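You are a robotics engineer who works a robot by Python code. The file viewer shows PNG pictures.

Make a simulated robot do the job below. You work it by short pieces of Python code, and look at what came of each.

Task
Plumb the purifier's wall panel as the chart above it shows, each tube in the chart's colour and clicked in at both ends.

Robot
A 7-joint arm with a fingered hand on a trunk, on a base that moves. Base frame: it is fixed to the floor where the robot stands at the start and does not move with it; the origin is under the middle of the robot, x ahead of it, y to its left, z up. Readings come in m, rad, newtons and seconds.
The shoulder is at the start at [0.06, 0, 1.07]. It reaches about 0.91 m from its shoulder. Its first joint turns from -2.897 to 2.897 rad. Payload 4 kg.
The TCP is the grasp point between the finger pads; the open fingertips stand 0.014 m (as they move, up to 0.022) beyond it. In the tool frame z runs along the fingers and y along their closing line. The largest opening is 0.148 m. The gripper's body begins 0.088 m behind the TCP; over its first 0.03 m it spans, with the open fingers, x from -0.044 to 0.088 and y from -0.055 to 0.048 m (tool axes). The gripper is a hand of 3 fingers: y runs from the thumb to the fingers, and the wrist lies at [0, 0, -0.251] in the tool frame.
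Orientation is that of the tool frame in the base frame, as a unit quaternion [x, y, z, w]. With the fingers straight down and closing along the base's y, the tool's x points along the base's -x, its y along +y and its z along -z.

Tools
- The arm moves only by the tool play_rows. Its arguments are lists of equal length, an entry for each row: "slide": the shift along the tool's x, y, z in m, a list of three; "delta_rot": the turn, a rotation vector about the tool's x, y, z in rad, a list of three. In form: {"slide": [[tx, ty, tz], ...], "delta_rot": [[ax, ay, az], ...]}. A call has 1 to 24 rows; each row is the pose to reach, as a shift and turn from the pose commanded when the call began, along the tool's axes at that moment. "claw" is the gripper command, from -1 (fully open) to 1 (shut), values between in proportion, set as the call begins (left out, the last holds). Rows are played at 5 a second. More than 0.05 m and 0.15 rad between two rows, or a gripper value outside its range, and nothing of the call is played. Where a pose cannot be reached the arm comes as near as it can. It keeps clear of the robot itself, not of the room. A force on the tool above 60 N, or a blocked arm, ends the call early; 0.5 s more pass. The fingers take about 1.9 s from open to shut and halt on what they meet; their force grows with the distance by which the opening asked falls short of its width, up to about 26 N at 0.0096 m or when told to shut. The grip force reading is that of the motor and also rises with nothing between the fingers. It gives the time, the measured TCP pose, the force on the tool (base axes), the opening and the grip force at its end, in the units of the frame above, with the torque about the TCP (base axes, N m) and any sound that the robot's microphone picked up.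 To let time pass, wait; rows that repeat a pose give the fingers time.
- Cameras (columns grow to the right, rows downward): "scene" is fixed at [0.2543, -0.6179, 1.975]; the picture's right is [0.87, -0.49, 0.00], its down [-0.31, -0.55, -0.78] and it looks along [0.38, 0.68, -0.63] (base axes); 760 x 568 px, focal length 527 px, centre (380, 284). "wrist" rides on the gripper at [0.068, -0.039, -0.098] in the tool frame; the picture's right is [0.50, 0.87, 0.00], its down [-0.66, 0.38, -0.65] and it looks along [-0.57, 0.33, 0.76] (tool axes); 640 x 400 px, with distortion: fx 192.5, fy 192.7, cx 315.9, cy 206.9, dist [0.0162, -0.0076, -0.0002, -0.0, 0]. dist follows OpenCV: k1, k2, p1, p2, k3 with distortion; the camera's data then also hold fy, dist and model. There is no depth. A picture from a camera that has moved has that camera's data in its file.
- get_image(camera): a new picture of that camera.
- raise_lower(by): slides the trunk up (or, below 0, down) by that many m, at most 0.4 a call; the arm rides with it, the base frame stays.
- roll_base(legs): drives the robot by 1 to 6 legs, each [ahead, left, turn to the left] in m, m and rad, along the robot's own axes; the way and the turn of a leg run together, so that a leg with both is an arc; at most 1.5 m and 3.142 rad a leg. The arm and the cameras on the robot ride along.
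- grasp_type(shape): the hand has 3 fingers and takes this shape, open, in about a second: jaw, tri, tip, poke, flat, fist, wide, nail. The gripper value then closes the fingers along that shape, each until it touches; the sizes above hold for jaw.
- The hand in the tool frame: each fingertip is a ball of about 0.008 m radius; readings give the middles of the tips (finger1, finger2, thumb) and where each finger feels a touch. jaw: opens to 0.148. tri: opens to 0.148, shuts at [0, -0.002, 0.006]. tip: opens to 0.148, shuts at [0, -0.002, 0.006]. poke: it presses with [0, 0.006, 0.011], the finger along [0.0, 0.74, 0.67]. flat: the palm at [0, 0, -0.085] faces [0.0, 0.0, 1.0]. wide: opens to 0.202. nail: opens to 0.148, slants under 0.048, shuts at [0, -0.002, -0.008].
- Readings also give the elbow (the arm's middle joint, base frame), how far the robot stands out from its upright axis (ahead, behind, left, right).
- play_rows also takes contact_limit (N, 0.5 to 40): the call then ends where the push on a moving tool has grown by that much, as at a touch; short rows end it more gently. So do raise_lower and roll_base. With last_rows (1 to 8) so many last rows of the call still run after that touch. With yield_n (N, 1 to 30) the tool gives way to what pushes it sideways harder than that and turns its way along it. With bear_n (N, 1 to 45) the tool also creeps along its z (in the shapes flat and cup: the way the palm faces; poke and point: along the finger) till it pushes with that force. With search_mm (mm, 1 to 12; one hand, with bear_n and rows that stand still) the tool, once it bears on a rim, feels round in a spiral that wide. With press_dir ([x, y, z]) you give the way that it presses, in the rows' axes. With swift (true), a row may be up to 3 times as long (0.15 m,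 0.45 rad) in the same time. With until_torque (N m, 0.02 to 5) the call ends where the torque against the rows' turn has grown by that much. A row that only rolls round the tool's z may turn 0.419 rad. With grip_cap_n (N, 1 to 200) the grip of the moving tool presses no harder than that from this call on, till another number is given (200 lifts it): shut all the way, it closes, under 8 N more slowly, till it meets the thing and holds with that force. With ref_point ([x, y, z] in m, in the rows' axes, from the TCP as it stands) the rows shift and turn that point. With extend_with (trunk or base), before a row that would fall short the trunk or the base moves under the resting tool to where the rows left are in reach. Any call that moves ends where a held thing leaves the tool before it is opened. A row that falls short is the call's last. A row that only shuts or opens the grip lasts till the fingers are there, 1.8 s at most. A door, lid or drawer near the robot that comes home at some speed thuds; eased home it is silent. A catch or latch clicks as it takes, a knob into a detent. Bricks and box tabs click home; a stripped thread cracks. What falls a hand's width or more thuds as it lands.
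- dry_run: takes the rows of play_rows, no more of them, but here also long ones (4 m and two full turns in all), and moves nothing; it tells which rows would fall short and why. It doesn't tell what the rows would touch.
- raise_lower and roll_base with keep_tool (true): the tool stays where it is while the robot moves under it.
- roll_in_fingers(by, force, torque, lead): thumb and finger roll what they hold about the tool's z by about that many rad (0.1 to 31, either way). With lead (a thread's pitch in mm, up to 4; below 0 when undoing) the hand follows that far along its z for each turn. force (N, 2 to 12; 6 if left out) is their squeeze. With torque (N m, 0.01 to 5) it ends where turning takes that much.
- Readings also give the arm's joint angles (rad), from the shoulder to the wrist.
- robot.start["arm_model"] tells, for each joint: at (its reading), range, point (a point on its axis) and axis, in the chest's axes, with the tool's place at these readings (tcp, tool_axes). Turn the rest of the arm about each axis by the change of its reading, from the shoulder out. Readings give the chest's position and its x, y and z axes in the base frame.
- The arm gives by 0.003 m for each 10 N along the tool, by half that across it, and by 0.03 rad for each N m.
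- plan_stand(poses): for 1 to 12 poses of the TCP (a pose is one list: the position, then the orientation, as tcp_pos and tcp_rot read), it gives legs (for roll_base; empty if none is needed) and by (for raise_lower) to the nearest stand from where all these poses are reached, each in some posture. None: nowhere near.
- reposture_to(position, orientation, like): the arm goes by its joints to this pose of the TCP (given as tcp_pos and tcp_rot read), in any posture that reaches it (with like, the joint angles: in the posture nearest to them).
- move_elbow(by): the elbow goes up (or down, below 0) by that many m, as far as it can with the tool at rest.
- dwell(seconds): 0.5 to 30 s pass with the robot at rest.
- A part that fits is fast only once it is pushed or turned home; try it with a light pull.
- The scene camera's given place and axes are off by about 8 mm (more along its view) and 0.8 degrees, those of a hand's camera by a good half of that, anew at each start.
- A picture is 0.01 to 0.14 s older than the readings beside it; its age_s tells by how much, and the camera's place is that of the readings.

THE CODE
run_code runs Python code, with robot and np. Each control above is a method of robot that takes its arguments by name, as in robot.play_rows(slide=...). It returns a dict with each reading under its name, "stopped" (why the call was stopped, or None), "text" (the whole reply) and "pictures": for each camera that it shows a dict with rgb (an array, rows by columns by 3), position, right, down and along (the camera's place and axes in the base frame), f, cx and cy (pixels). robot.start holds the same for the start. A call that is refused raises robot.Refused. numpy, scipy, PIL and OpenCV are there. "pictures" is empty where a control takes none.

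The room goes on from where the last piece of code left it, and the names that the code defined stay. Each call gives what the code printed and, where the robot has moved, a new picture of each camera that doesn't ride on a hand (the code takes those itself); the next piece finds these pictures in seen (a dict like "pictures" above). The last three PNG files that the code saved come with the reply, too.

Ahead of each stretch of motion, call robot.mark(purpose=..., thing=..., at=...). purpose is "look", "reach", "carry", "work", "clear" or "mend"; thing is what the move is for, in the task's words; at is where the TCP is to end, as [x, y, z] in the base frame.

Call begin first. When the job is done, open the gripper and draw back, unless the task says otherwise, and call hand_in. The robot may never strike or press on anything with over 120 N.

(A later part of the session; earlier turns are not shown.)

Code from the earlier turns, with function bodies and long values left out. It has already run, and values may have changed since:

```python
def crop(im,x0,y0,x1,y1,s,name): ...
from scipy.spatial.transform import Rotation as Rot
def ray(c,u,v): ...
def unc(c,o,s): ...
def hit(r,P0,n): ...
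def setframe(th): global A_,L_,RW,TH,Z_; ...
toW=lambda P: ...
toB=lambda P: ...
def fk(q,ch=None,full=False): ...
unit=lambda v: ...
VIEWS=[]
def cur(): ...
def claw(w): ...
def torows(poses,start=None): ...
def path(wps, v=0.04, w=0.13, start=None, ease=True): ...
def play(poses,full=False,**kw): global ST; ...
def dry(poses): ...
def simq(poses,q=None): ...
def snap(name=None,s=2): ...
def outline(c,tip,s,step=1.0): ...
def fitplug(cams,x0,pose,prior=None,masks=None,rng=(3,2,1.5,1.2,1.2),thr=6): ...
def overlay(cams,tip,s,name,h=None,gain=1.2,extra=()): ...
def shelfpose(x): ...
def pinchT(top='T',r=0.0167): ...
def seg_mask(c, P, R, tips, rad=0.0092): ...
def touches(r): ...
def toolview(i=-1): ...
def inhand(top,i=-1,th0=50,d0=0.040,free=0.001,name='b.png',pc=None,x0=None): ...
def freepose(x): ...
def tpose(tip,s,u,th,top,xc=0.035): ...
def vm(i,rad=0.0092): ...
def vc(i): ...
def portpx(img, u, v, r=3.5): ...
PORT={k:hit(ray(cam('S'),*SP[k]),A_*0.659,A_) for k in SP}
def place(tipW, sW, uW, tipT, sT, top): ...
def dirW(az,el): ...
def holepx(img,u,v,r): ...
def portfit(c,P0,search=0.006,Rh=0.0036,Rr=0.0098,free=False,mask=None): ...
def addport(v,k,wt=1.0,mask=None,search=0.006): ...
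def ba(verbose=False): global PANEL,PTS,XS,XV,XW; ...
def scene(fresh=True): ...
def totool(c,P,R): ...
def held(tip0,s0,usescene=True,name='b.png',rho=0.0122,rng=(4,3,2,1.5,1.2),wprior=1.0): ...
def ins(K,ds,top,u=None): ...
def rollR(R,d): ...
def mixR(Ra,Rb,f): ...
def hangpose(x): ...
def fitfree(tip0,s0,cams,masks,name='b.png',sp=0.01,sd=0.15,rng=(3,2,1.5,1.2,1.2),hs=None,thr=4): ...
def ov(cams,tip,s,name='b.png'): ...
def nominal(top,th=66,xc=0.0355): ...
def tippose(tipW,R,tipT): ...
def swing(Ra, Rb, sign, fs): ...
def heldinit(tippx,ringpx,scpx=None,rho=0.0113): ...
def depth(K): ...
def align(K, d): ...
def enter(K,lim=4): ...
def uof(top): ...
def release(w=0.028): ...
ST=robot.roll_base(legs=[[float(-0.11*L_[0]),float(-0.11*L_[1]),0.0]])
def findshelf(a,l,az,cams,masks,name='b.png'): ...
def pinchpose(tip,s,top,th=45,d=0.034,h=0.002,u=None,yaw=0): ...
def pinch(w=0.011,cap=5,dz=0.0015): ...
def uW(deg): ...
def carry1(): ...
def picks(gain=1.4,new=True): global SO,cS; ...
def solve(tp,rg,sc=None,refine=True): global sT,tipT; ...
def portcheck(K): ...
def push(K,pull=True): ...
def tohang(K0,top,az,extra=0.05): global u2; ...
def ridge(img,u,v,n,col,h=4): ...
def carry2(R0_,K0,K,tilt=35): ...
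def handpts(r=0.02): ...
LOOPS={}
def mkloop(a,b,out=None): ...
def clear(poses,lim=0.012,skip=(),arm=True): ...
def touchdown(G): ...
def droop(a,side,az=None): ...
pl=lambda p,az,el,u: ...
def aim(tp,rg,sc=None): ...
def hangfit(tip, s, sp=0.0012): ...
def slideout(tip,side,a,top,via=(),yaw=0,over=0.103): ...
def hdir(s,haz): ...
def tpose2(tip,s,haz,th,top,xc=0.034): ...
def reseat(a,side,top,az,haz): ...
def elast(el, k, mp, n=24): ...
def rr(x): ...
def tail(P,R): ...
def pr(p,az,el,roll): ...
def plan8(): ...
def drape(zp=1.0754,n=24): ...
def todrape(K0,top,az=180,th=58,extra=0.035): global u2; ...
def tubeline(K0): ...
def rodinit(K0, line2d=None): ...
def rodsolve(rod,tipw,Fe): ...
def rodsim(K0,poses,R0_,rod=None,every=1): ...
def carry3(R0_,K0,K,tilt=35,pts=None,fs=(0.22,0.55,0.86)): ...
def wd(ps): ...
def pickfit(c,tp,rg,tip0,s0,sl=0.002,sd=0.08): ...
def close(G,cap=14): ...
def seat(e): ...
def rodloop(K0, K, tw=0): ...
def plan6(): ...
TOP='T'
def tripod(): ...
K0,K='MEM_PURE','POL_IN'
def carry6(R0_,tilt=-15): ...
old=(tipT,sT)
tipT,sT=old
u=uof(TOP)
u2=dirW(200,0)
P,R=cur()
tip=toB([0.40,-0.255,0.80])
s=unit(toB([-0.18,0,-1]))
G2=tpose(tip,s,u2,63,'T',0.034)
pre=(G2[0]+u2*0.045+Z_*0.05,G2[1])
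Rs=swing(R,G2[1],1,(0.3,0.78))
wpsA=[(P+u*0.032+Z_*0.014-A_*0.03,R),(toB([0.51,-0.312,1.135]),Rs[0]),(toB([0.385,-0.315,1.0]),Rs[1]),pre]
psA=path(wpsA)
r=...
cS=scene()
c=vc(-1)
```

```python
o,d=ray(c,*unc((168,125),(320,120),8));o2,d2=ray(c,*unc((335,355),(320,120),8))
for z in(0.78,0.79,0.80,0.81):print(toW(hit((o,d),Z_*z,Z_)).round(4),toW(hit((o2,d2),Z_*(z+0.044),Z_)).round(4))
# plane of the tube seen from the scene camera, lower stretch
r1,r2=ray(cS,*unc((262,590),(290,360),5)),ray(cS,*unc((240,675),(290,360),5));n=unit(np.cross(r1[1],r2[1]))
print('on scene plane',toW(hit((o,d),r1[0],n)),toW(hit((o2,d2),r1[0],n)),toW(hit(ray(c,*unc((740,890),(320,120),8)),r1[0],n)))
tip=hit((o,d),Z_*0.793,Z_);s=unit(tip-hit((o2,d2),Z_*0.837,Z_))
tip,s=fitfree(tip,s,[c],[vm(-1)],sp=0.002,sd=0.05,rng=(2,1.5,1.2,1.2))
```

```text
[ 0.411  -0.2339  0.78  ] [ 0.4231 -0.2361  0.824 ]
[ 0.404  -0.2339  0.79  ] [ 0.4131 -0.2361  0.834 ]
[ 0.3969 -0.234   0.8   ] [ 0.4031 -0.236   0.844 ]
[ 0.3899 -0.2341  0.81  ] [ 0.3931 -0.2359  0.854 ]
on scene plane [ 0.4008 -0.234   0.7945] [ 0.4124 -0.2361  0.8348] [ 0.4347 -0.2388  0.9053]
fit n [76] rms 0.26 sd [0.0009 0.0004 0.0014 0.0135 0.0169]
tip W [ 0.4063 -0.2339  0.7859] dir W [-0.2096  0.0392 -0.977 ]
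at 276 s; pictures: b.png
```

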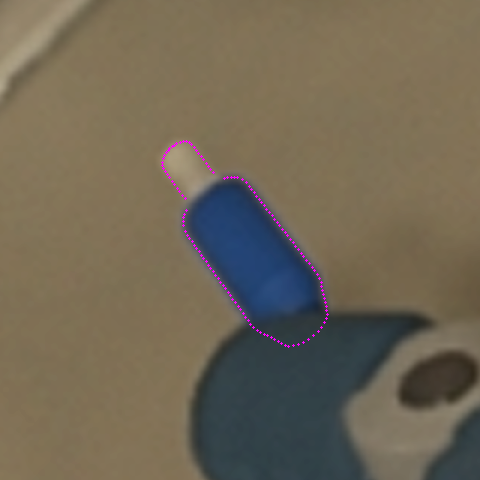

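```python
tip=toB([0.403,-0.234,0.791]);s=unit(toB([-0.24,0.04,-0.97]));u2=dirW(197,0)
G=tpose(tip,s,u2,64,'T',0.034);ps=path([(G[0]+u2*0.018+Z_*0.012,G[1]),G],v=0.018,w=0.07);clear(ps,lim=0.02);wd(ps)
robot.mark(purpose='reach',thing='free end of the blue tube',at=G[0].tolist())
r=play(ps);snap('a.png')
tip,s=fitfree(tip,s,[vc(-2),vc(-1)],[vm(-2),vm(-1)],sp=0.002,sd=0.05,rng=(5,3,2,1.5,1.2))
G=tpose(tip,s,u2,64,TOP,0.034);print('corr',toW(G[0]-cur()[0]))
```

```text
near shelf [(3, 'f', 0.02), (4, 'f', 0.011), (5, 'f', 0.007)]
wrist-shoulder min 0.306 max 0.341
t 277.8 stopped None | W [ 0.4114 -0.2371  0.8289] F(W) [-0.4  0.2 -0.4] M [ 0.01 -0.    0.01] w 0.0354 gf 0.1 q [2.342, -0.721, 2.154, 2.283, -1.817, -0.852, 1.285]
    joints allow a turn about the tool's z of : [1.745, -4.363]
fit n [78, 106] rms 0.48 sd [0.0003 0.0001 0.0002 0.008  0.0052]
tip W [ 0.4102 -0.2336  0.78  ] dir W [-0.2456  0.0409 -0.9685]
corr [ 0.006   0.001  -0.0101]
at 278 s; pictures: scene, a.png, b.png
```

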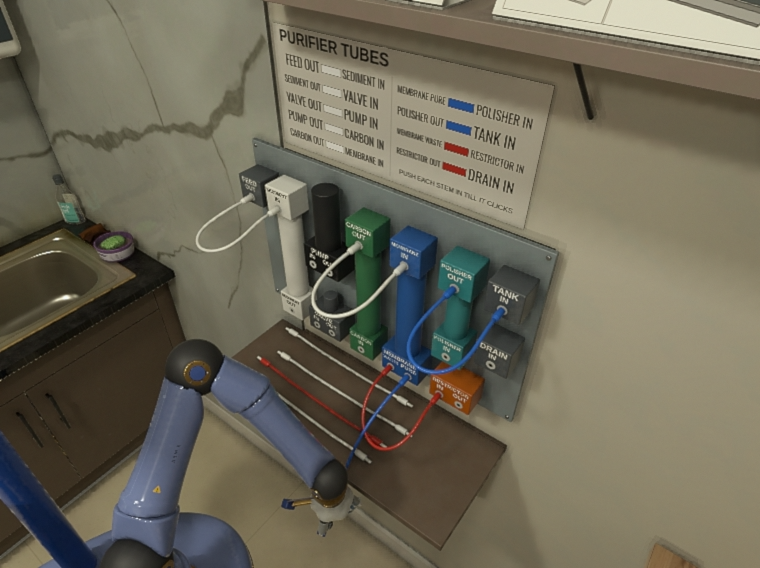

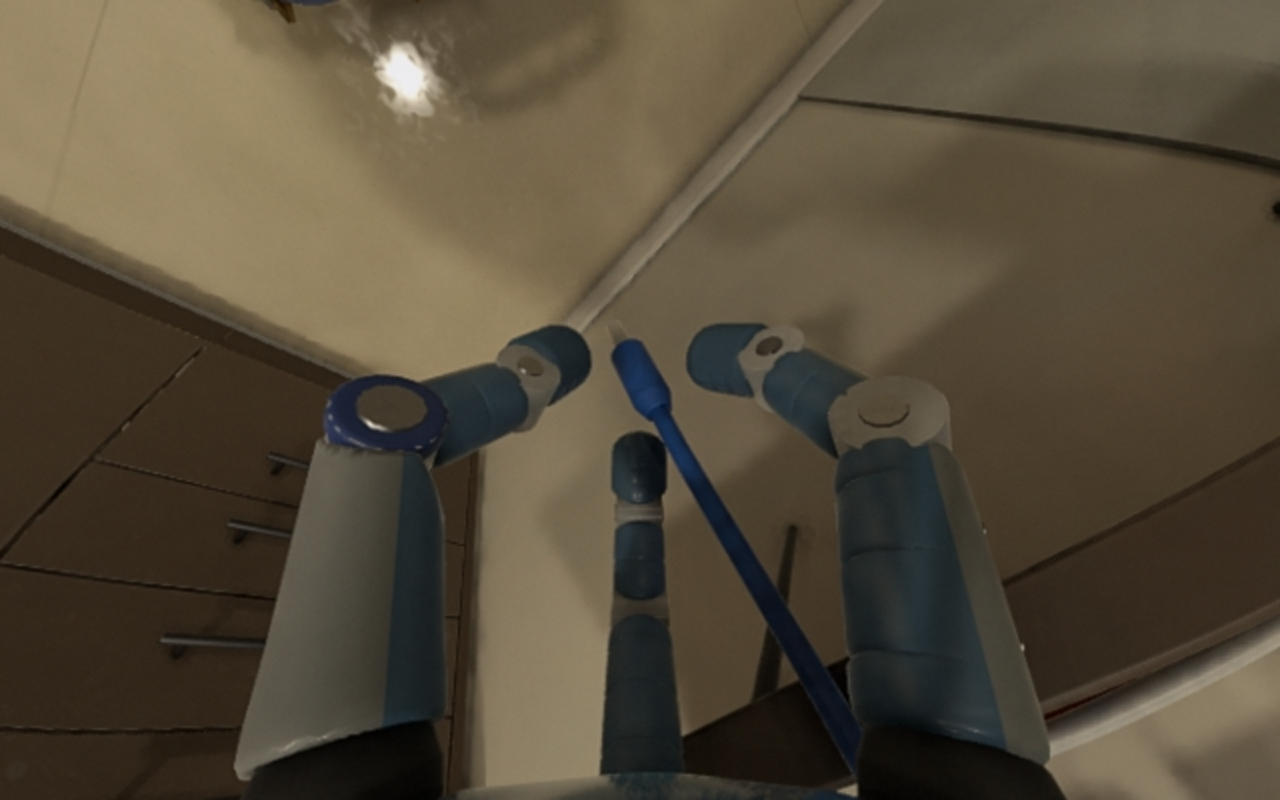

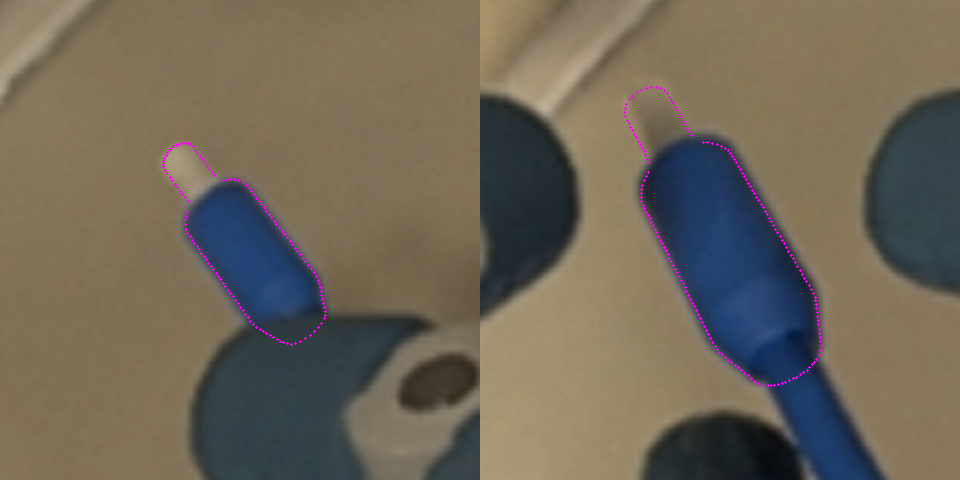

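```python
t0=toB([0.4055,-0.2338,0.787])
t_,s_=fitfree(t0,s,[vc(-1)],[vm(-1)],sp=0.003,sd=0.03,rng=(3,2,1.5,1.2,1.2))
G=tpose(t_,s_,u2,64,TOP,0.034);print('corr',toW(G[0]-cur()[0]));clear([G],lim=0.02)
```

```text
fit n [121] rms 0.29 sd [0.0003 0.0001 0.0005 0.0122 0.0066]
tip W [ 0.4073 -0.2316  0.7847] dir W [-0.1966  0.04   -0.9797]
corr [ 0.0011  0.0031 -0.0052]
  near shelf [(0, 'f', 0.01)]
at 278 s; pictures: b.png
```

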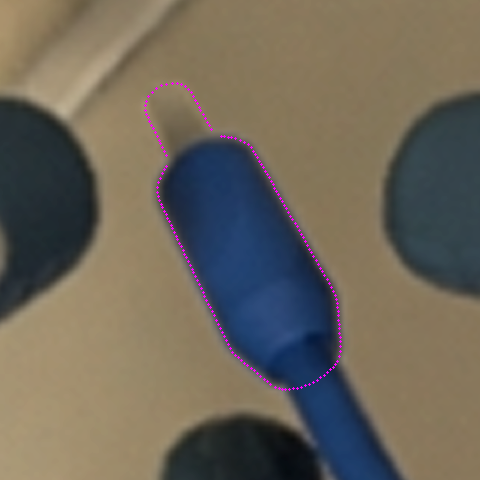

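```python
P,R=cur();G=(P+toB([0.0032,0.002,-0.0048]),R)
ok=close(G,cap=12);print(ok);q_=tripod()
if ok and q_>0.72:
    tipT,sT=nominal('T',70,0.0345);w2=carry6(cur()[1],0);p2=path(w2);wd(p2);clear(p2);rr_=dry(p2)
    if 'every row' in rr_['text']:
        robot.mark(purpose='carry',thing='blue tube to POLISHER IN',at=w2[-1][0].tolist())
        r=play(p2);tripod();snap('a.png');picks(new=False)
else: crop(VIEWS[-1]['rgb'],0,0,640,400,2,'a.png')
```

```text
t 279.4 stopped None | W [ 0.4132 -0.2342  0.825 ] F(W) [-0.2 -0.2 -0.3] M [-0.01  0.02 -0.01] w 0.0098 gf 12.2 q [2.344, -0.731, 2.166, 2.279, -1.799, -0.848, 1.279]
    mean force : [0.09, -0.04, -0.09]
    touch : [[0.0043, 0.0029, 0.0051], [-0.0075, 0.0041, 0.0051], [-0.0013, -0.006, 0.0064]]
    joints allow a turn about the tool's z of : [1.745, -4.363]
tips [[0.0086, 0.0049, 0.006], [-0.0123, 0.007, 0.0051], [0.0002, -0.0116, 0.005]]
sides [0.021  0.0224 0.0185]
True
base 0.0210 height 0.0177 ratio 0.84
turn [  24.  -82. -149.]
wrist-shoulder min 0.332 max 0.435
  near shelf [(0, 'f', 0.003), (1, 'f', 0.001), (2, 'f', 0.009)]
25 rows; dry: every row is in reach
fingertips at the last pose, as now bent (base frame): [[0.695, -0.088, 1.192], [0.685, -0.069, 1.19], [0.696, -0.078, 1.207]]
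t 282.4 stopped None | W [ 0.4394 -0.4099  1.0901] F(W) [-0.1 -0.8 -0.9] M [-0.02 -0.01 -0.03] w 0.0098 gf 11.9 q [1.442, -0.213, 1.075, 2.19, -2.389, -0.393, 0.225]
    touch : [[0.0038, 0.003, 0.0053], [-0.0076, 0.0045, 0.0051], [-0.0018, -0.0061, 0.0067]]
    joints allow a turn about the tool's z of : [3.142, -3.491]
t 285.5 stopped None | W [ 0.6013 -0.343   1.1993] F(W) [ 0.4  0.8 -0.1] M [-0.01 -0.01 -0.02] w 0.0102 gf 12.0 q [0.852, 0.133, 0.71, 1.939, -1.522, -0.482, -1.918]
    touch : [[0.003, 0.0044, 0.0051], [-0.0084, 0.0051, 0.005], [-0.0018, -0.0046, 0.0059]]
    joints allow a turn about the tool's z of : [4.887, -1.047]
base 0.0209 height 0.0161 ratio 0.77
at 286 s; pictures: scene, a.png, p.png
```

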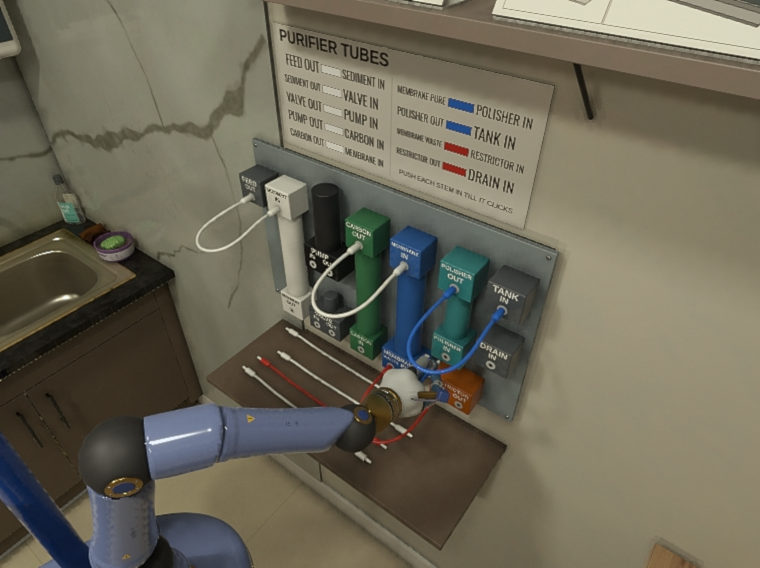

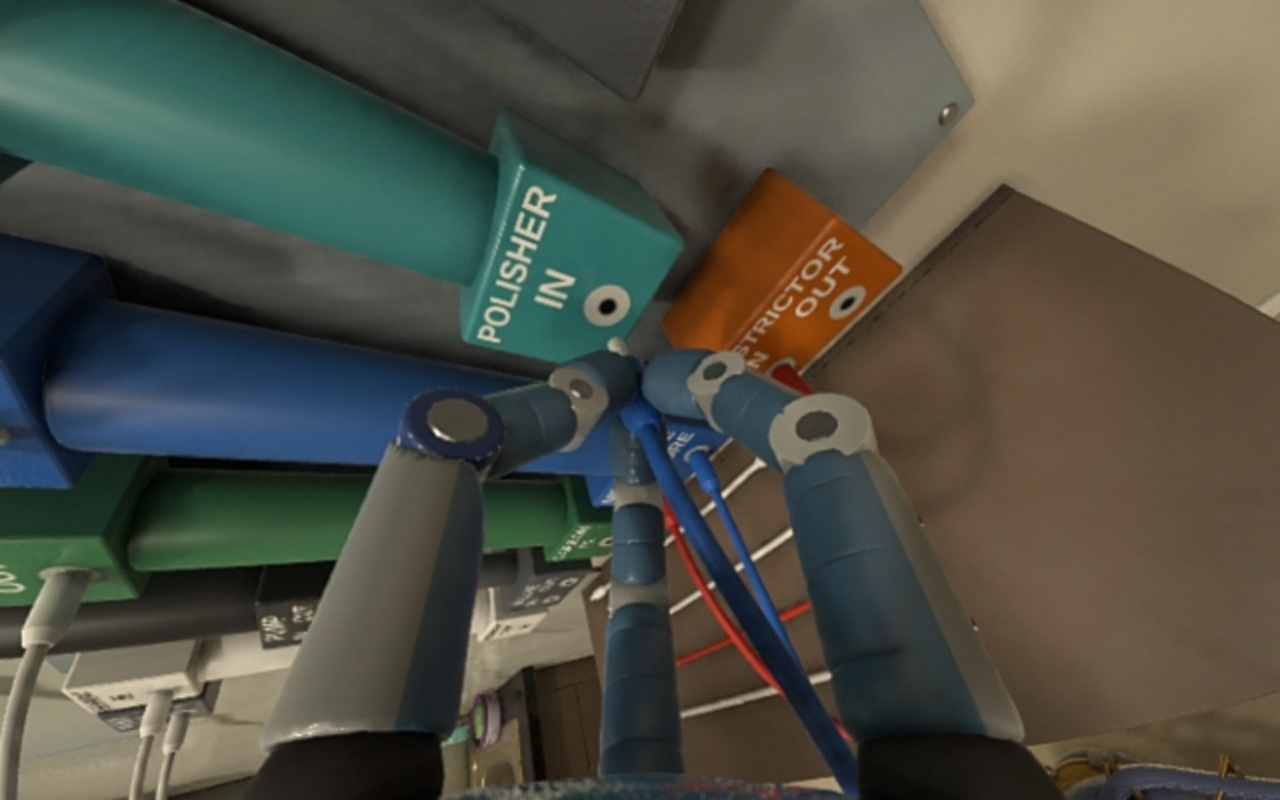

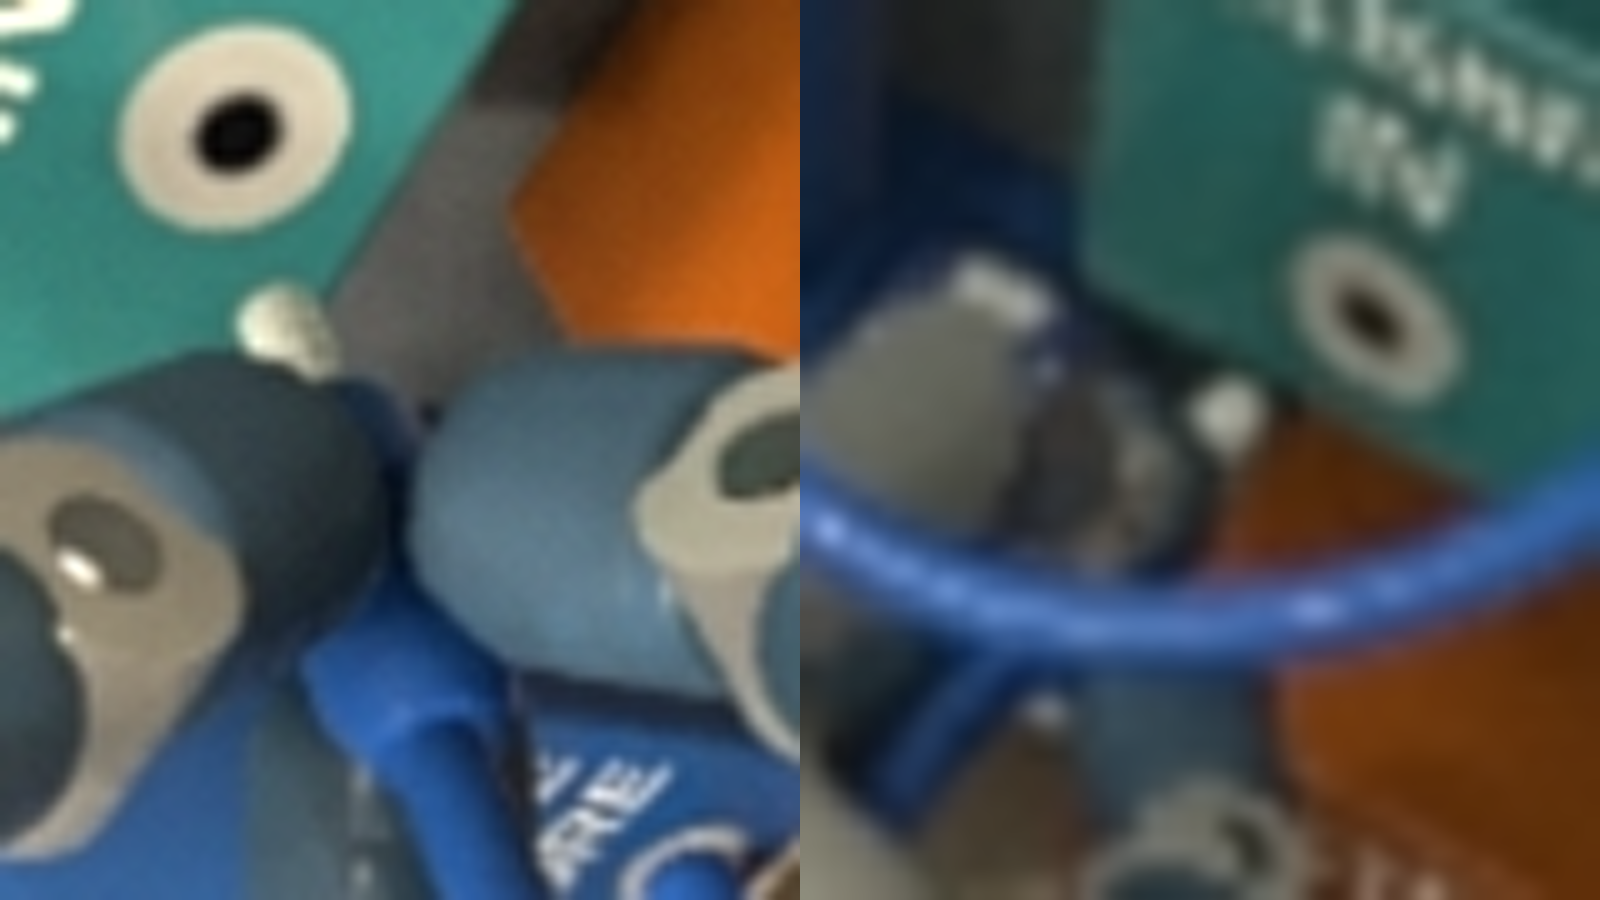

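```python
solve((278,315),(432,755),(1238,400));e=portcheck(K);print(tipT,sT)
```

```text
[ 0.4 -0.2 -0.2  0.  -0.2 -0.   0.3 -0.3  0.   1.1]
init [-0.0038 -0.0082  0.0387] [-0.0227 -0.2742  0.9614]
fit n [63] rms 0.33 sd [0.0002 0.0001 0.0003 0.0053 0.0055]
tipT [-0.0039 -0.008   0.0384] sT [-0.0284 -0.2729  0.9616] theta 74.1 d [0.0114 0.0113 0.0113] ax [-0.0359 -0.036  -0.031 ]
  tip W [ 0.6402 -0.339   1.1938] dir W [ 0.9972  0.0319 -0.0684]
off [-0.016   0.0047 -0.0015] dir [ 0.9973  0.029  -0.0677]
port seen off map [-0.     -0.0006  0.0002] 0.09
[-0.0039 -0.0081  0.0385] [-0.0255 -0.2735  0.9615]
at 286 s; pictures: c.png, b.png
```

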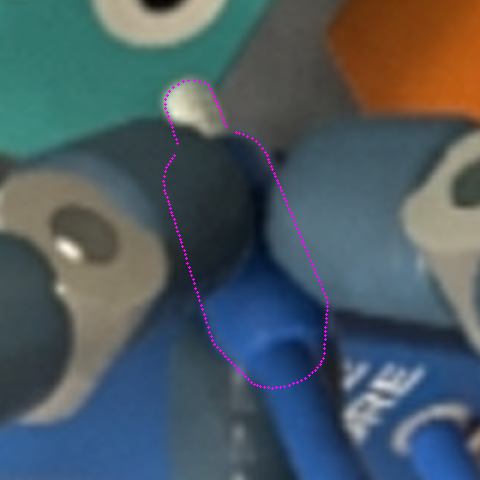

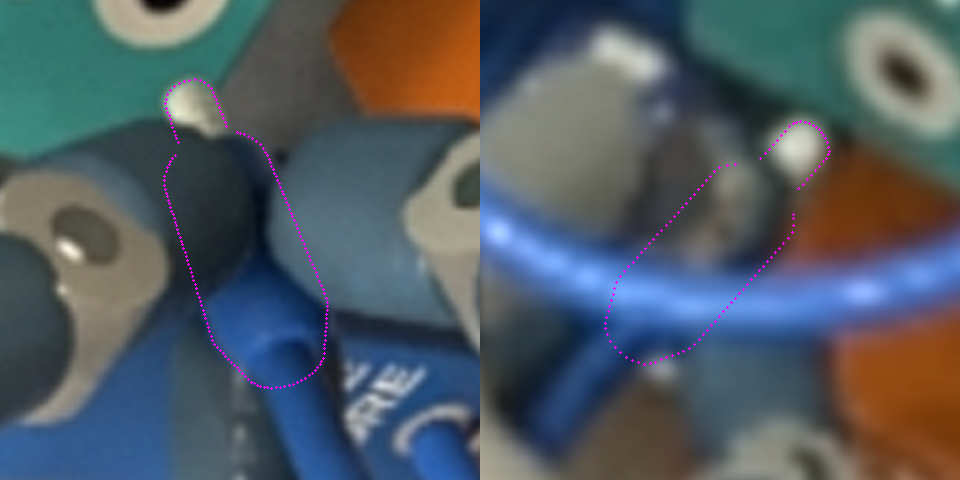

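```python
sn=seat(e);tripod()
```

```text
t 287.1 stopped None | W [ 0.6213 -0.3465  1.1968] F(W) [-1.1 -0.4 -0.5] M [-0.02 -0.01  0.02] w 0.0102 gf 12.1 q [0.81, 0.195, 0.719, 1.936, -1.251, -0.436, -2.189]
    touch : [[0.0034, 0.0046, 0.0049], [-0.0086, 0.0045, 0.0045], [-0.0023, -0.0049, 0.0067]]
    joints allow a turn about the tool's z of : [6.283, -0.698]
depth [ 0.0045  0.0002 -0.0015]
t 288.5 stopped None | W [ 0.6348 -0.3473  1.1992] F(W) [-12.7   1.6  -1.8] M [0.02 0.05 0.04] w 0.011 gf 11.8 q [0.775, 0.237, 0.723, 1.887, -1.264, -0.389, -2.187]
    touch : [[0.0028, 0.0056, 0.0045], [-0.0085, 0.0063, 0.0039], [-0.0017, -0.0028, 0.0041]]
    joints allow a turn about the tool's z of : [6.283, -0.873]
    heard : snap
depth [ 0.0179 -0.0006  0.0009]
SNAP
t 289.4 stopped None | W [ 0.6332 -0.3459  1.1981] F(W) [ 8.6 -0.1 -1.6] M [ 0.01 -0.03 -0.02] w 0.01 gf 12.1 q [0.785, 0.218, 0.717, 1.908, -1.25, -0.412, -2.192]
    touch : [[0.003, 0.0032, 0.0044], [-0.0079, 0.0055, 0.0057], [-0.001, -0.0048, 0.0057]]
    joints allow a turn about the tool's z of : [6.283, -0.873]
pull depth [ 0.0163  0.0009 -0.0001]
base 0.0211 height 0.0164 ratio 0.78
at 289 s; pictures: scene, a.png
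```

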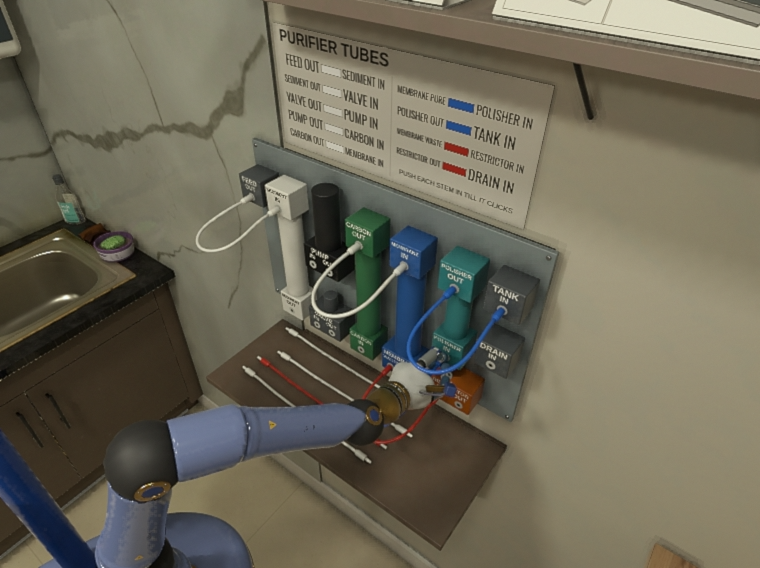

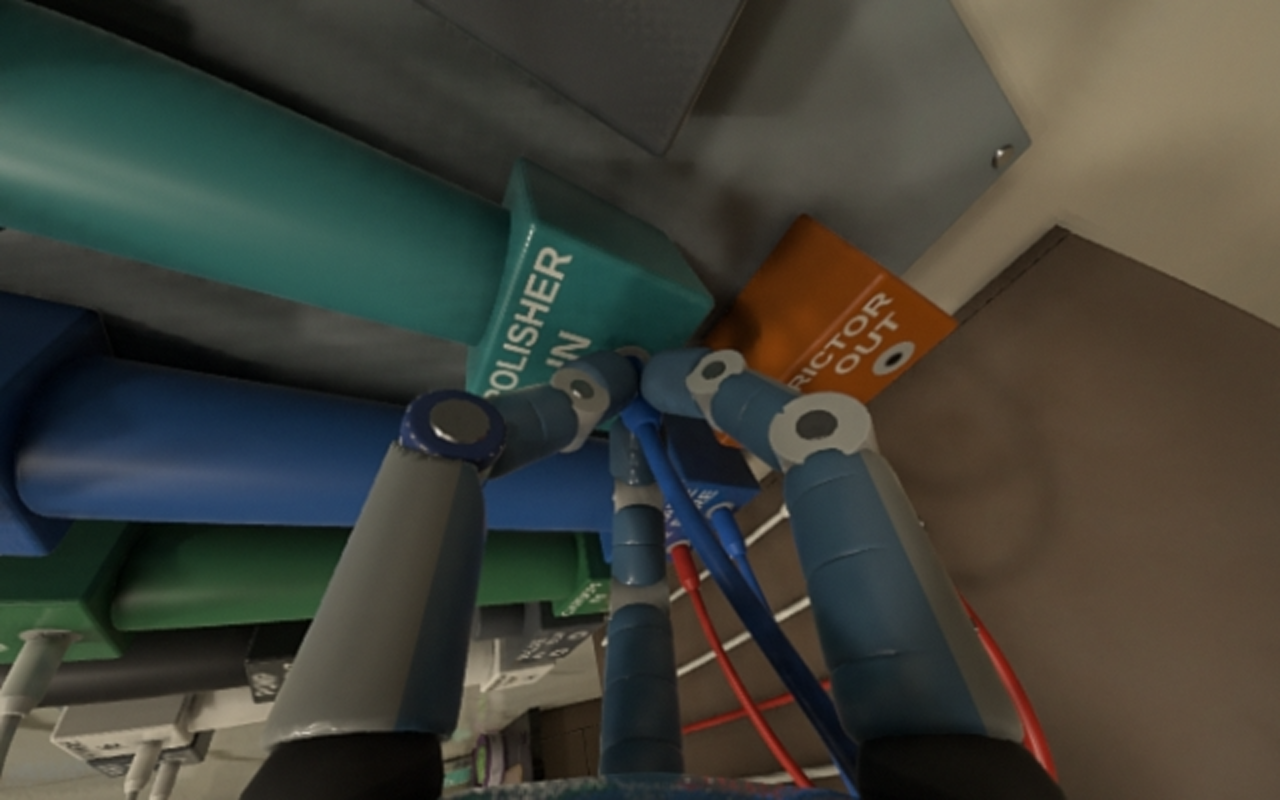

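```python
LOOPS['MEM_PURE']=rodloop('MEM_PURE','POL_IN',120);print(LOOPS['MEM_PURE'][:19:3].round(3).tolist())
cS=scene();tip5,s5=findshelf(0.5745,0.170,89,[cS],[None])
P,R=cur();u=uof(TOP)
G=pinchpose(tip5,s5,'1');pre=(G[0]+Z_*0.013,G[1]);print('short turn',np.degrees(Rot.from_matrix(R.T@G[1]).as_rotvec()).round(0))
old=(TOP,tipT,sT)
for sg in(1,-1):
    Rs=swing(R,G[1],sg,(0.22,0.55,0.88))
    wpsA=[(P+u*0.035-A_*0.03,R),(toB([0.545,-0.25,1.235]),Rs[0]),(toB([0.53,-0.07,1.14]),Rs[1]),(toB([0.56,0.095,1.005]),Rs[2]),pre]
    psA=path(wpsA);wd(psA);clear(psA,lim=0.02);r=dry(psA);print(simq(psA)[-1].round(2))
```

```text
[[0.651, -0.258, 1.075], [0.583, -0.258, 1.073], [0.521, -0.274, 1.079], [0.493, -0.315, 1.117], [0.524, -0.343, 1.164], [0.583, -0.346, 1.191], [0.651, -0.344, 1.196]]
fit n [56] rms 0.59 sd [0.0005 0.001  0.0189]
shelf plug [0.5754 0.175 ] 87.7
short turn [  76.  -81. -137.]
turn [-80.  85. 143.]
wrist-shoulder min 0.411 max 0.538
  near POL_OUT [(0, 'f', 0.015)]
  near loop MEM_PURE [(0, 'f', 0.006)]
  near loop CARB_OUT [(6, 'p', 0.015), (7, 'p', 0.0), (8, 'p', -0.01), (9, 'p', -0.012), (10, 'p', -0.006), (11, 'p', 0.008)]
  near shelf [(26, 'f', 0.013)]
27 rows; dry: every row is in reach
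fingertips at the last pose, as now bent (base frame): [[0.466, 0.362, 0.954], [0.482, 0.354, 0.942], [0.461, 0.349, 0.944]]
[ 1.88 -1.03  2.02  1.55 -1.46 -1.58  2.08  0.  ]
turn [  76.  -81. -137.]
wrist-shoulder min 0.367 max 0.523
  near POL_OUT [(0, 'f', 0.015)]
  near loop MEM_PURE [(0, 'f', 0.006)]
  near shelf [(25, 'f', 0.013)]
26 rows; dry: would fall short: row 9, 10, 11, 12, 13 (row 9: joint 5, 7 at its end (1 is at the shoulder); short by 0.014 m and 0.07 rad; another posture of the arm reaches the last pose; with extend_with the robot looks for a place from which the rows are in reach)
fingertips at the last pose, as now bent (base frame): [[0.466, 0.362, 0.954], [0.482, 0.354, 0.942], [0.461, 0.349, 0.944]]
[-0.    0.96  0.98  1.47 -2.86 -0.79 -3.    0.2 ]
at 289 s; pictures: scene, b.png
```

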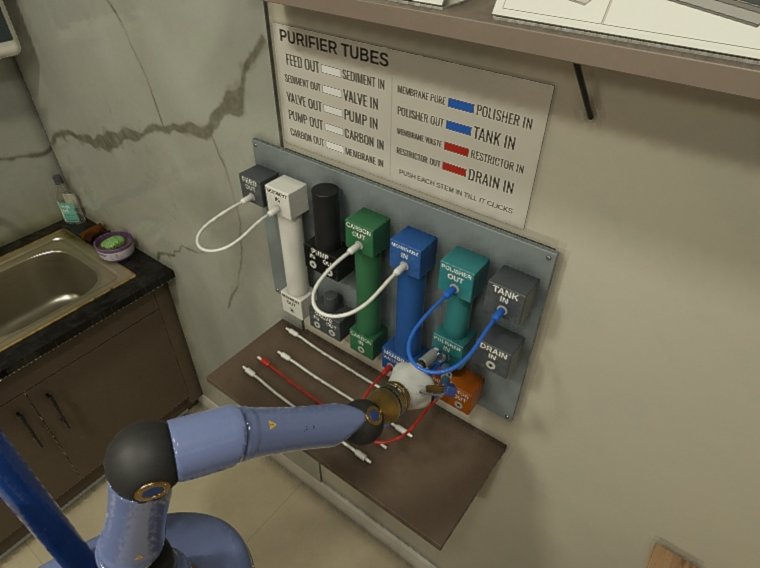

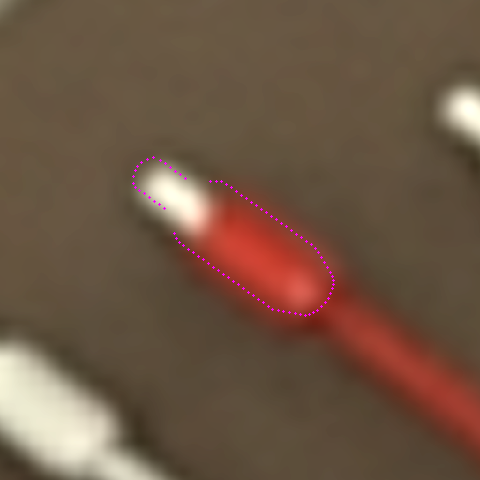

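```python
tip5,s5=shelfpose([0.5745,0.172,np.radians(88.5)])
G=pinchpose(tip5,s5,'1');pre=(G[0]+Z_*0.013,G[1])
Rs=swing(R,G[1],1,(0.15,0.47,0.86))
wpsA=[(P+u*0.035-A_*0.03,R),(toB([0.535,-0.255,1.225]),Rs[0]),(toB([0.495,-0.08,1.11]),Rs[1]),(toB([0.55,0.095,0.995]),Rs[2]),pre]
psA=path(wpsA);wd(psA);clear(psA,lim=0.025)
old=(TOP,tipT,sT);TOP='1';tipT,sT=nominal('1',72,0.0345)
td,sd_=droop(0.575,1,89);Gd=tpose2(td,sd_,89,59,'1');clear([Gd],lim=0.02,arm=False)
print(toW(Gd[0]+Gd[1]@tipT),toW(Gd[1]@sT))
def plan5(tl=-25):
    return [pr([0.575,0.36,1.02],87,-22,0),pr([0.58,0.45,1.18],80,0,15),pr([0.56,0.46,1.26],55,5,25),pr([0.52,0.30,1.245],15,0,15),pr([0.50,-0.02,1.225],0,-8,0),pr([0.50,-0.33,1.225],0,-5,tl*0.6),pr([0.55,-0.42,1.13],0,0,tl),place(PORT['RES_OUT']-A_*0.014,A_,uW(tl),tipT,sT,TOP)]
psB=path(plan5(),start=Gd);wd(psB)
for P_,R_ in psB[::2]:print(toW(P_+R_@tipT).round(3),tail(P_,R_).round(3))
clear(psB,lim=0.02,arm=False)
r=robot.dry_run(**torows(psA[2::4]+[G,Gd]+psB[::-1][::4][::-1]));print(r['text'])
for tl in(0,-20,-40,-60):
    print(tl,end='');clear([place(PORT['RES_OUT']+A_*d,A_,uW(tl),tipT,sT,TOP) for d in(-0.014,0.016)],lim=0.03,arm=False,skip=('RES',))
TOP,tipT,sT=old
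```

```text
turn [-80.  85. 142.]
wrist-shoulder min 0.391 max 0.527
  near POL_OUT [(0, 'f', 0.015)]
  near loop MEM_PURE [(0, 'f', 0.006), (1, 'f', 0.021), (2, 'f', 0.021)]
  near shelf [(25, 'f', 0.019), (26, 'f', 0.013)]
  near shelf [(0, 'f', 0.008)]
[0.5749 0.3219 0.8811] [ 0.0134  0.7659 -0.6428]
wrist-shoulder min 0.329 max 0.592
[0.575 0.326 0.902] [0.57  0.116 0.632]
[0.575 0.348 0.984] [0.566 0.144 0.693]
[0.576 0.381 1.063] [0.563 0.186 0.749]
[0.577 0.427 1.134] [0.558 0.243 0.801]
[0.58  0.455 1.202] [0.538 0.284 0.854]
[0.567 0.461 1.25 ] [0.49  0.307 0.898]
[0.556 0.454 1.26 ] [0.443 0.324 0.906]
[0.541 0.409 1.256] [0.399 0.311 0.903]
[0.525 0.337 1.249] [0.36  0.274 0.901]
[0.515 0.254 1.241] [0.337 0.224 0.9  ]
[0.508 0.172 1.234] [0.324 0.159 0.899]
[0.503 0.092 1.229] [0.317 0.088 0.897]
[0.5   0.013 1.226] [0.313 0.012 0.896]
[ 0.5   -0.066  1.224] [ 0.312 -0.065  0.896]
[ 0.5   -0.144  1.224] [ 0.311 -0.143  0.896]
[ 0.5   -0.223  1.224] [ 0.312 -0.222  0.895]
[ 0.5   -0.301  1.225] [ 0.314 -0.301  0.892]
[ 0.509 -0.372  1.204] [ 0.327 -0.372  0.865]
[ 0.537 -0.415  1.148] [ 0.358 -0.415  0.804]
[ 0.594 -0.412  1.098] [ 0.415 -0.412  0.753]
[ 0.642 -0.387  1.075] [ 0.463 -0.387  0.731]
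  near loop RES_IN [(39, 'f', 0.013), (40, 'f', -0.001)]
  near loop MEM_PURE [(39, 'c', 0.01), (40, 'c', -0.009)]
would fall short: row 13, 14, 15, 16, 17, 18, 19, 20 (row 13: the arm would meet the robot's body; short by 0.006 m and 0.035 rad; another posture of the arm reaches the last pose; with extend_with the robot looks for a place from which the rows are in reach)
fingertips at the last pose, as now bent (base frame): [[0.711, -0.125, 1.085], [0.708, -0.131, 1.065], [0.702, -0.114, 1.076]]
0  near loop RES_IN [(0, 'f', -0.011), (1, 'f', -0.009)]
  near loop MEM_PURE [(0, 'c', 0.001), (1, 'c', 0.001)]
-20  near loop RES_IN [(0, 'f', -0.003), (1, 'f', -0.007)]
  near loop MEM_PURE [(0, 'c', -0.014), (1, 'c', -0.015)]
-40  near loop RES_IN [(0, 'f', 0.007), (1, 'f', 0.005)]
  near loop MEM_PURE [(0, 'c', 0.016), (1, 'c', 0.01)]
-60  near loop RES_IN [(0, 'f', 0.018), (1, 'f', 0.017)]
at 289 s; pictures: scene
```

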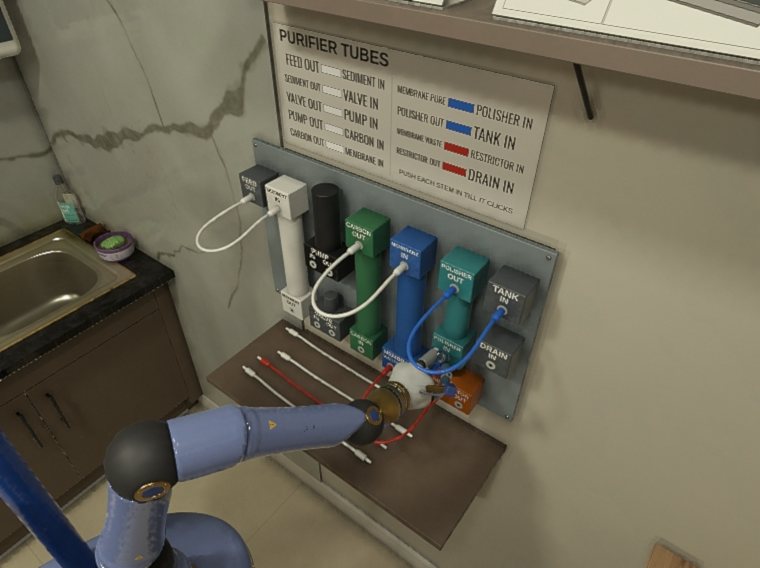

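```python
print('counter corner',toW(hit(ray(cS,175,272),Z_*0.9,Z_)),toW(hit(ray(cS,0,345),Z_*0.9,Z_)),'mast',[toW(hit(ray(cS,0,455),Z_*z,Z_)).round(2) for z in(1.3,1.5,1.7)],[toW(hit(ray(cS,70,545),Z_*z,Z_)).round(2) for z in(0.9,1.1,1.3)])
old=(TOP,tipT,sT);TOP='1';tipT,sT=nominal('1',72,0.0345)
Q=simq(psA+path([G,Gd],start=psA[-1])+psB)
for q in Q[24::3]:print(q.round(2),toW(fk(q[:7],ST['chest position'],True)[2][3]).round(2))
print({k:v for k,v in ST.items() if k not in('pictures','text')})
TOP,tipT,sT=old
```

```text
counter corner [0.6843 0.6898 0.9   ] [0.1807 0.8006 0.9   ] mast [array([0.01, 0.03, 1.3 ]), array([ 0.01, -0.18,  1.5 ]), array([ 0.  , -0.38,  1.7 ])] [array([0.01, 0.11, 0.9 ]), array([ 0.01, -0.03,  1.1 ]), array([ 0.  , -0.18,  1.3 ])]
[ 1.84 -1.    1.94  1.53 -1.59 -1.6   1.98  0.  ] [0.26 0.07 1.24]
[ 1.89 -1.06  2.04  1.55 -1.45 -1.57  2.04  0.  ] [0.28 0.07 1.22]
[ 1.74 -1.16  2.01  1.33 -1.49 -1.41  2.34  0.  ] [0.25 0.11 1.19]
[ 1.71 -1.19  1.99  1.16 -1.48 -1.4   2.52  0.  ] [0.25 0.12 1.18]
[ 1.71 -1.04  2.    1.2  -1.34 -1.43  2.53  0.  ] [0.24 0.1  1.23]
[ 1.64 -0.96  2.    1.18 -1.12 -1.3   2.45  0.  ] [0.22 0.1  1.25]
[ 1.35 -0.86  1.86  1.33 -1.   -0.93  2.34  0.  ] [0.14 0.12 1.28]
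[ 1.01 -0.81  1.75  1.44 -1.21 -0.38  2.56  0.  ] [0.05 0.12 1.29]
[ 0.82 -1.21  1.23  1.58 -1.67 -0.57  3.    0.16] [-0.02  0.17  1.2 ]
[ 0.89 -1.47  0.87  1.74 -1.69 -1.01  3.    0.26] [-0.01  0.19  1.13]
[ 0.94 -1.47  0.75  2.   -1.65 -1.16  3.    0.21] [0.   0.2  1.13]
[ 1.   -1.36  0.69  2.22 -1.6  -1.21  3.    0.13] [0.03 0.19 1.17]
[ 1.07 -1.05  0.66  2.32 -1.6  -1.16  3.    0.03] [0.05 0.15 1.26]
[ 1.17 -0.67  0.63  2.29 -1.63 -1.13  2.83  0.  ] [0.08 0.05 1.35]
[ 1.27 -0.25  0.63  2.13 -1.67 -1.11  2.69  0.  ] [ 0.08 -0.08  1.4 ]
[ 1.21  0.23  0.69  2.05 -1.63 -0.91  2.46  0.  ] [ 0.08 -0.24  1.39]
[ 0.99  0.51  0.73  1.97 -1.41 -0.65  2.18  0.  ] [ 0.12 -0.31  1.35]
{'stopped': None, 'time': 289.4, 'tcp_pos': [0.7181, -0.0706, 1.1981], 'tcp_rot': [0.658, -0.451, 0.337, -0.5], 'force': [7.9, 3.3, -1.6], 'moment': [0.02, -0.02, -0.02], 'grip_width': 0.01, 'grasp_force': 12.1, 'shape': 'jaw', 'fingertips': [[0.0078, 0.0045, 0.0054], [-0.0131, 0.0071, 0.0048], [0.0014, -0.0101, 0.0052]], 'touch': [[0.003, 0.0032, 0.0044], [-0.0079, 0.0055, 0.0057], [-0.001, -0.0048, 0.0057]], 'joint angles': [0.785, 0.218, 0.717, 1.908, -1.25, -0.412, -2.192], 'elbow': [0.1912, -0.1535, 1.3924], "joints allow a turn about the tool's z of": [6.283, -0.873], 'trunk travel left (down, up)': [-0.503, 0.087], 'robot x, y, heading': [0.0427, -0.0997, 0.001], 'stands out': [0.695, 0.33, 0.34, 0.312], 'chest position': [0.0444, -0.1003, 1.0673], 'chest axes': [[1.0, 0.0004, -0.0012], [-0.0004, 1.0, -0.0005], [0.0012, 0.0005, 1.0]]}
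at 289 s; pictures: none, as the robot has not moved
```

```python
old=(TOP,tipT,sT);TOP='1';tipT,sT=nominal('1',72,0.0345)
def plan5(tl=-52,ro=50):
    return [pr([0.575,0.36,1.02],87,-22,8),pr([0.58,0.45,1.18],80,-3,ro*0.6),pr([0.555,0.46,1.25],58,-3,ro),pr([0.51,0.30,1.235],25,-10,ro),pr([0.50,-0.02,1.225],8,-10,ro*0.6),pr([0.50,-0.33,1.225],0,-6,-15),pr([0.55,-0.425,1.13],0,0,tl*0.9),place(PORT['RES_OUT']-A_*0.014,A_,uW(tl),tipT,sT,TOP)]
for ro in(40,55):
    psB=path(plan5(ro=ro),start=Gd);wd(psB)
    pall=psA+path([G,Gd],start=psA[-1])+psB;Q=simq(pall)
    for q in Q[36::4]:print(q.round(2),toW(fk(q[:7],ST['chest position'],True)[2][3]).round(2))
    clear(psB,lim=0.02,arm=False)
    r=robot.dry_run(**torows(psA[2::6]+[G,Gd]+psB[::-1][::3][::-1]));print(r['text'])
for P_,R_ in psB[::2]:print(toW(P_+R_@tipT).round(3),tail(P_,R_).round(3))
TOP,tipT,sT=old
```

```text
wrist-shoulder min 0.329 max 0.590
[ 1.67 -1.02  1.98  1.26 -1.32 -1.39  2.37  0.  ] [0.23 0.11 1.23]
[ 1.54 -0.93  1.94  1.22 -1.08 -1.17  2.29  0.  ] [0.19 0.11 1.26]
[ 1.08 -0.89  1.65  1.36 -1.32 -0.63  2.47  0.  ] [0.07 0.13 1.28]
[ 0.82 -1.24  1.1   1.61 -1.74 -0.82  3.    0.06] [-0.02  0.17  1.19]
[ 0.94 -1.46  0.77  1.89 -1.69 -1.2   3.    0.07] [0.01 0.2  1.13]
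[ 0.92 -1.27  0.73  2.21 -1.67 -1.1   2.95  0.  ] [0.   0.18 1.19]
[ 0.99 -0.88  0.63  2.33 -1.66 -1.02  2.69  0.  ] [0.03 0.11 1.3 ]
[ 1.15 -0.39  0.57  2.19 -1.71 -1.06  2.68  0.  ] [ 0.07 -0.03  1.39]
[ 1.15  0.15  0.57  2.02 -1.68 -1.06  2.78  0.  ] [ 0.08 -0.21  1.4 ]
[ 0.92  0.58  0.61  1.91 -1.49 -0.84  2.65  0.  ] [ 0.13 -0.33  1.33]
  near loop RES_IN [(40, 'f', 0.014)]
would fall short: row 12, 13, 14, 15, 16, 17 (row 12: the arm would meet the robot's body; short by 0.03 m and 0.314 rad; another posture of the arm reaches the last pose; with extend_with the robot looks for a place from which the rows are in reach)
fingertips at the last pose, as now bent (base frame): [[0.712, -0.128, 1.082], [0.705, -0.125, 1.062], [0.702, -0.115, 1.08]]
wrist-shoulder min 0.327 max 0.590
[ 1.67 -1.02  1.98  1.26 -1.32 -1.39  2.37  0.  ] [0.23 0.11 1.23]
[ 1.51 -0.93  1.92  1.27 -1.06 -1.14  2.14  0.  ] [0.18 0.12 1.26]
[ 1.11 -0.89  1.68  1.4  -1.1  -0.65  2.02  0.  ] [0.08 0.13 1.27]
[ 0.78 -1.12  1.29  1.57 -1.87 -0.55  2.97  0.  ] [-0.02  0.16  1.22]
[ 0.86 -1.44  0.86  1.83 -1.81 -1.04  3.    0.03] [-0.02  0.19  1.13]
[ 0.82 -1.29  0.79  2.17 -1.77 -0.97  2.89  0.  ] [-0.03  0.17  1.19]
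[ 0.87 -0.94  0.65  2.33 -1.69 -0.91  2.65  0.  ] [0.   0.12 1.29]
[ 1.02 -0.47  0.52  2.23 -1.71 -0.99  2.64  0.  ] [ 0.06 -0.01  1.38]
[ 1.08 -0.01  0.47  2.06 -1.7  -1.08  2.78  0.  ] [ 0.08 -0.16  1.4 ]
[ 0.93  0.5   0.52  1.93 -1.53 -0.95  2.7   0.  ] [ 0.12 -0.31  1.35]
  near loop RES_IN [(41, 'f', 0.014)]
every row is in reach
fingertips at the last pose, as now bent (base frame): [[0.712, -0.128, 1.082], [0.705, -0.125, 1.062], [0.702, -0.115, 1.08]]
[0.575 0.326 0.902] [0.57  0.116 0.632]
[0.575 0.348 0.984] [0.566 0.144 0.692]
[0.576 0.381 1.063] [0.562 0.185 0.75 ]
[0.578 0.426 1.133] [0.556 0.239 0.804]
[0.58  0.453 1.191] [0.544 0.275 0.85 ]
[0.57  0.46  1.233] [0.507 0.291 0.892]
[0.554 0.46  1.25 ] [0.455 0.306 0.911]
[0.534 0.413 1.245] [0.398 0.287 0.911]
[0.514 0.333 1.238] [0.35  0.239 0.91 ]
[0.507 0.248 1.232] [0.326 0.186 0.909]
[0.504 0.166 1.228] [0.317 0.122 0.907]
[0.501 0.086 1.226] [0.313 0.051 0.904]
[0.5   0.007 1.225] [ 0.312 -0.022  0.901]
[ 0.5   -0.073  1.225] [ 0.312 -0.094  0.898]
[ 0.5   -0.153  1.225] [ 0.312 -0.165  0.897]
[ 0.5   -0.232  1.225] [ 0.312 -0.237  0.896]
[ 0.5   -0.304  1.225] [ 0.313 -0.305  0.894]
[ 0.503 -0.355  1.218] [ 0.319 -0.355  0.883]
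[ 0.522 -0.403  1.176] [ 0.34  -0.403  0.835]
[ 0.563 -0.423  1.118] [ 0.384 -0.423  0.773]
[ 0.627 -0.397  1.082] [ 0.448 -0.397  0.738]
at 289 s; pictures: scene
```

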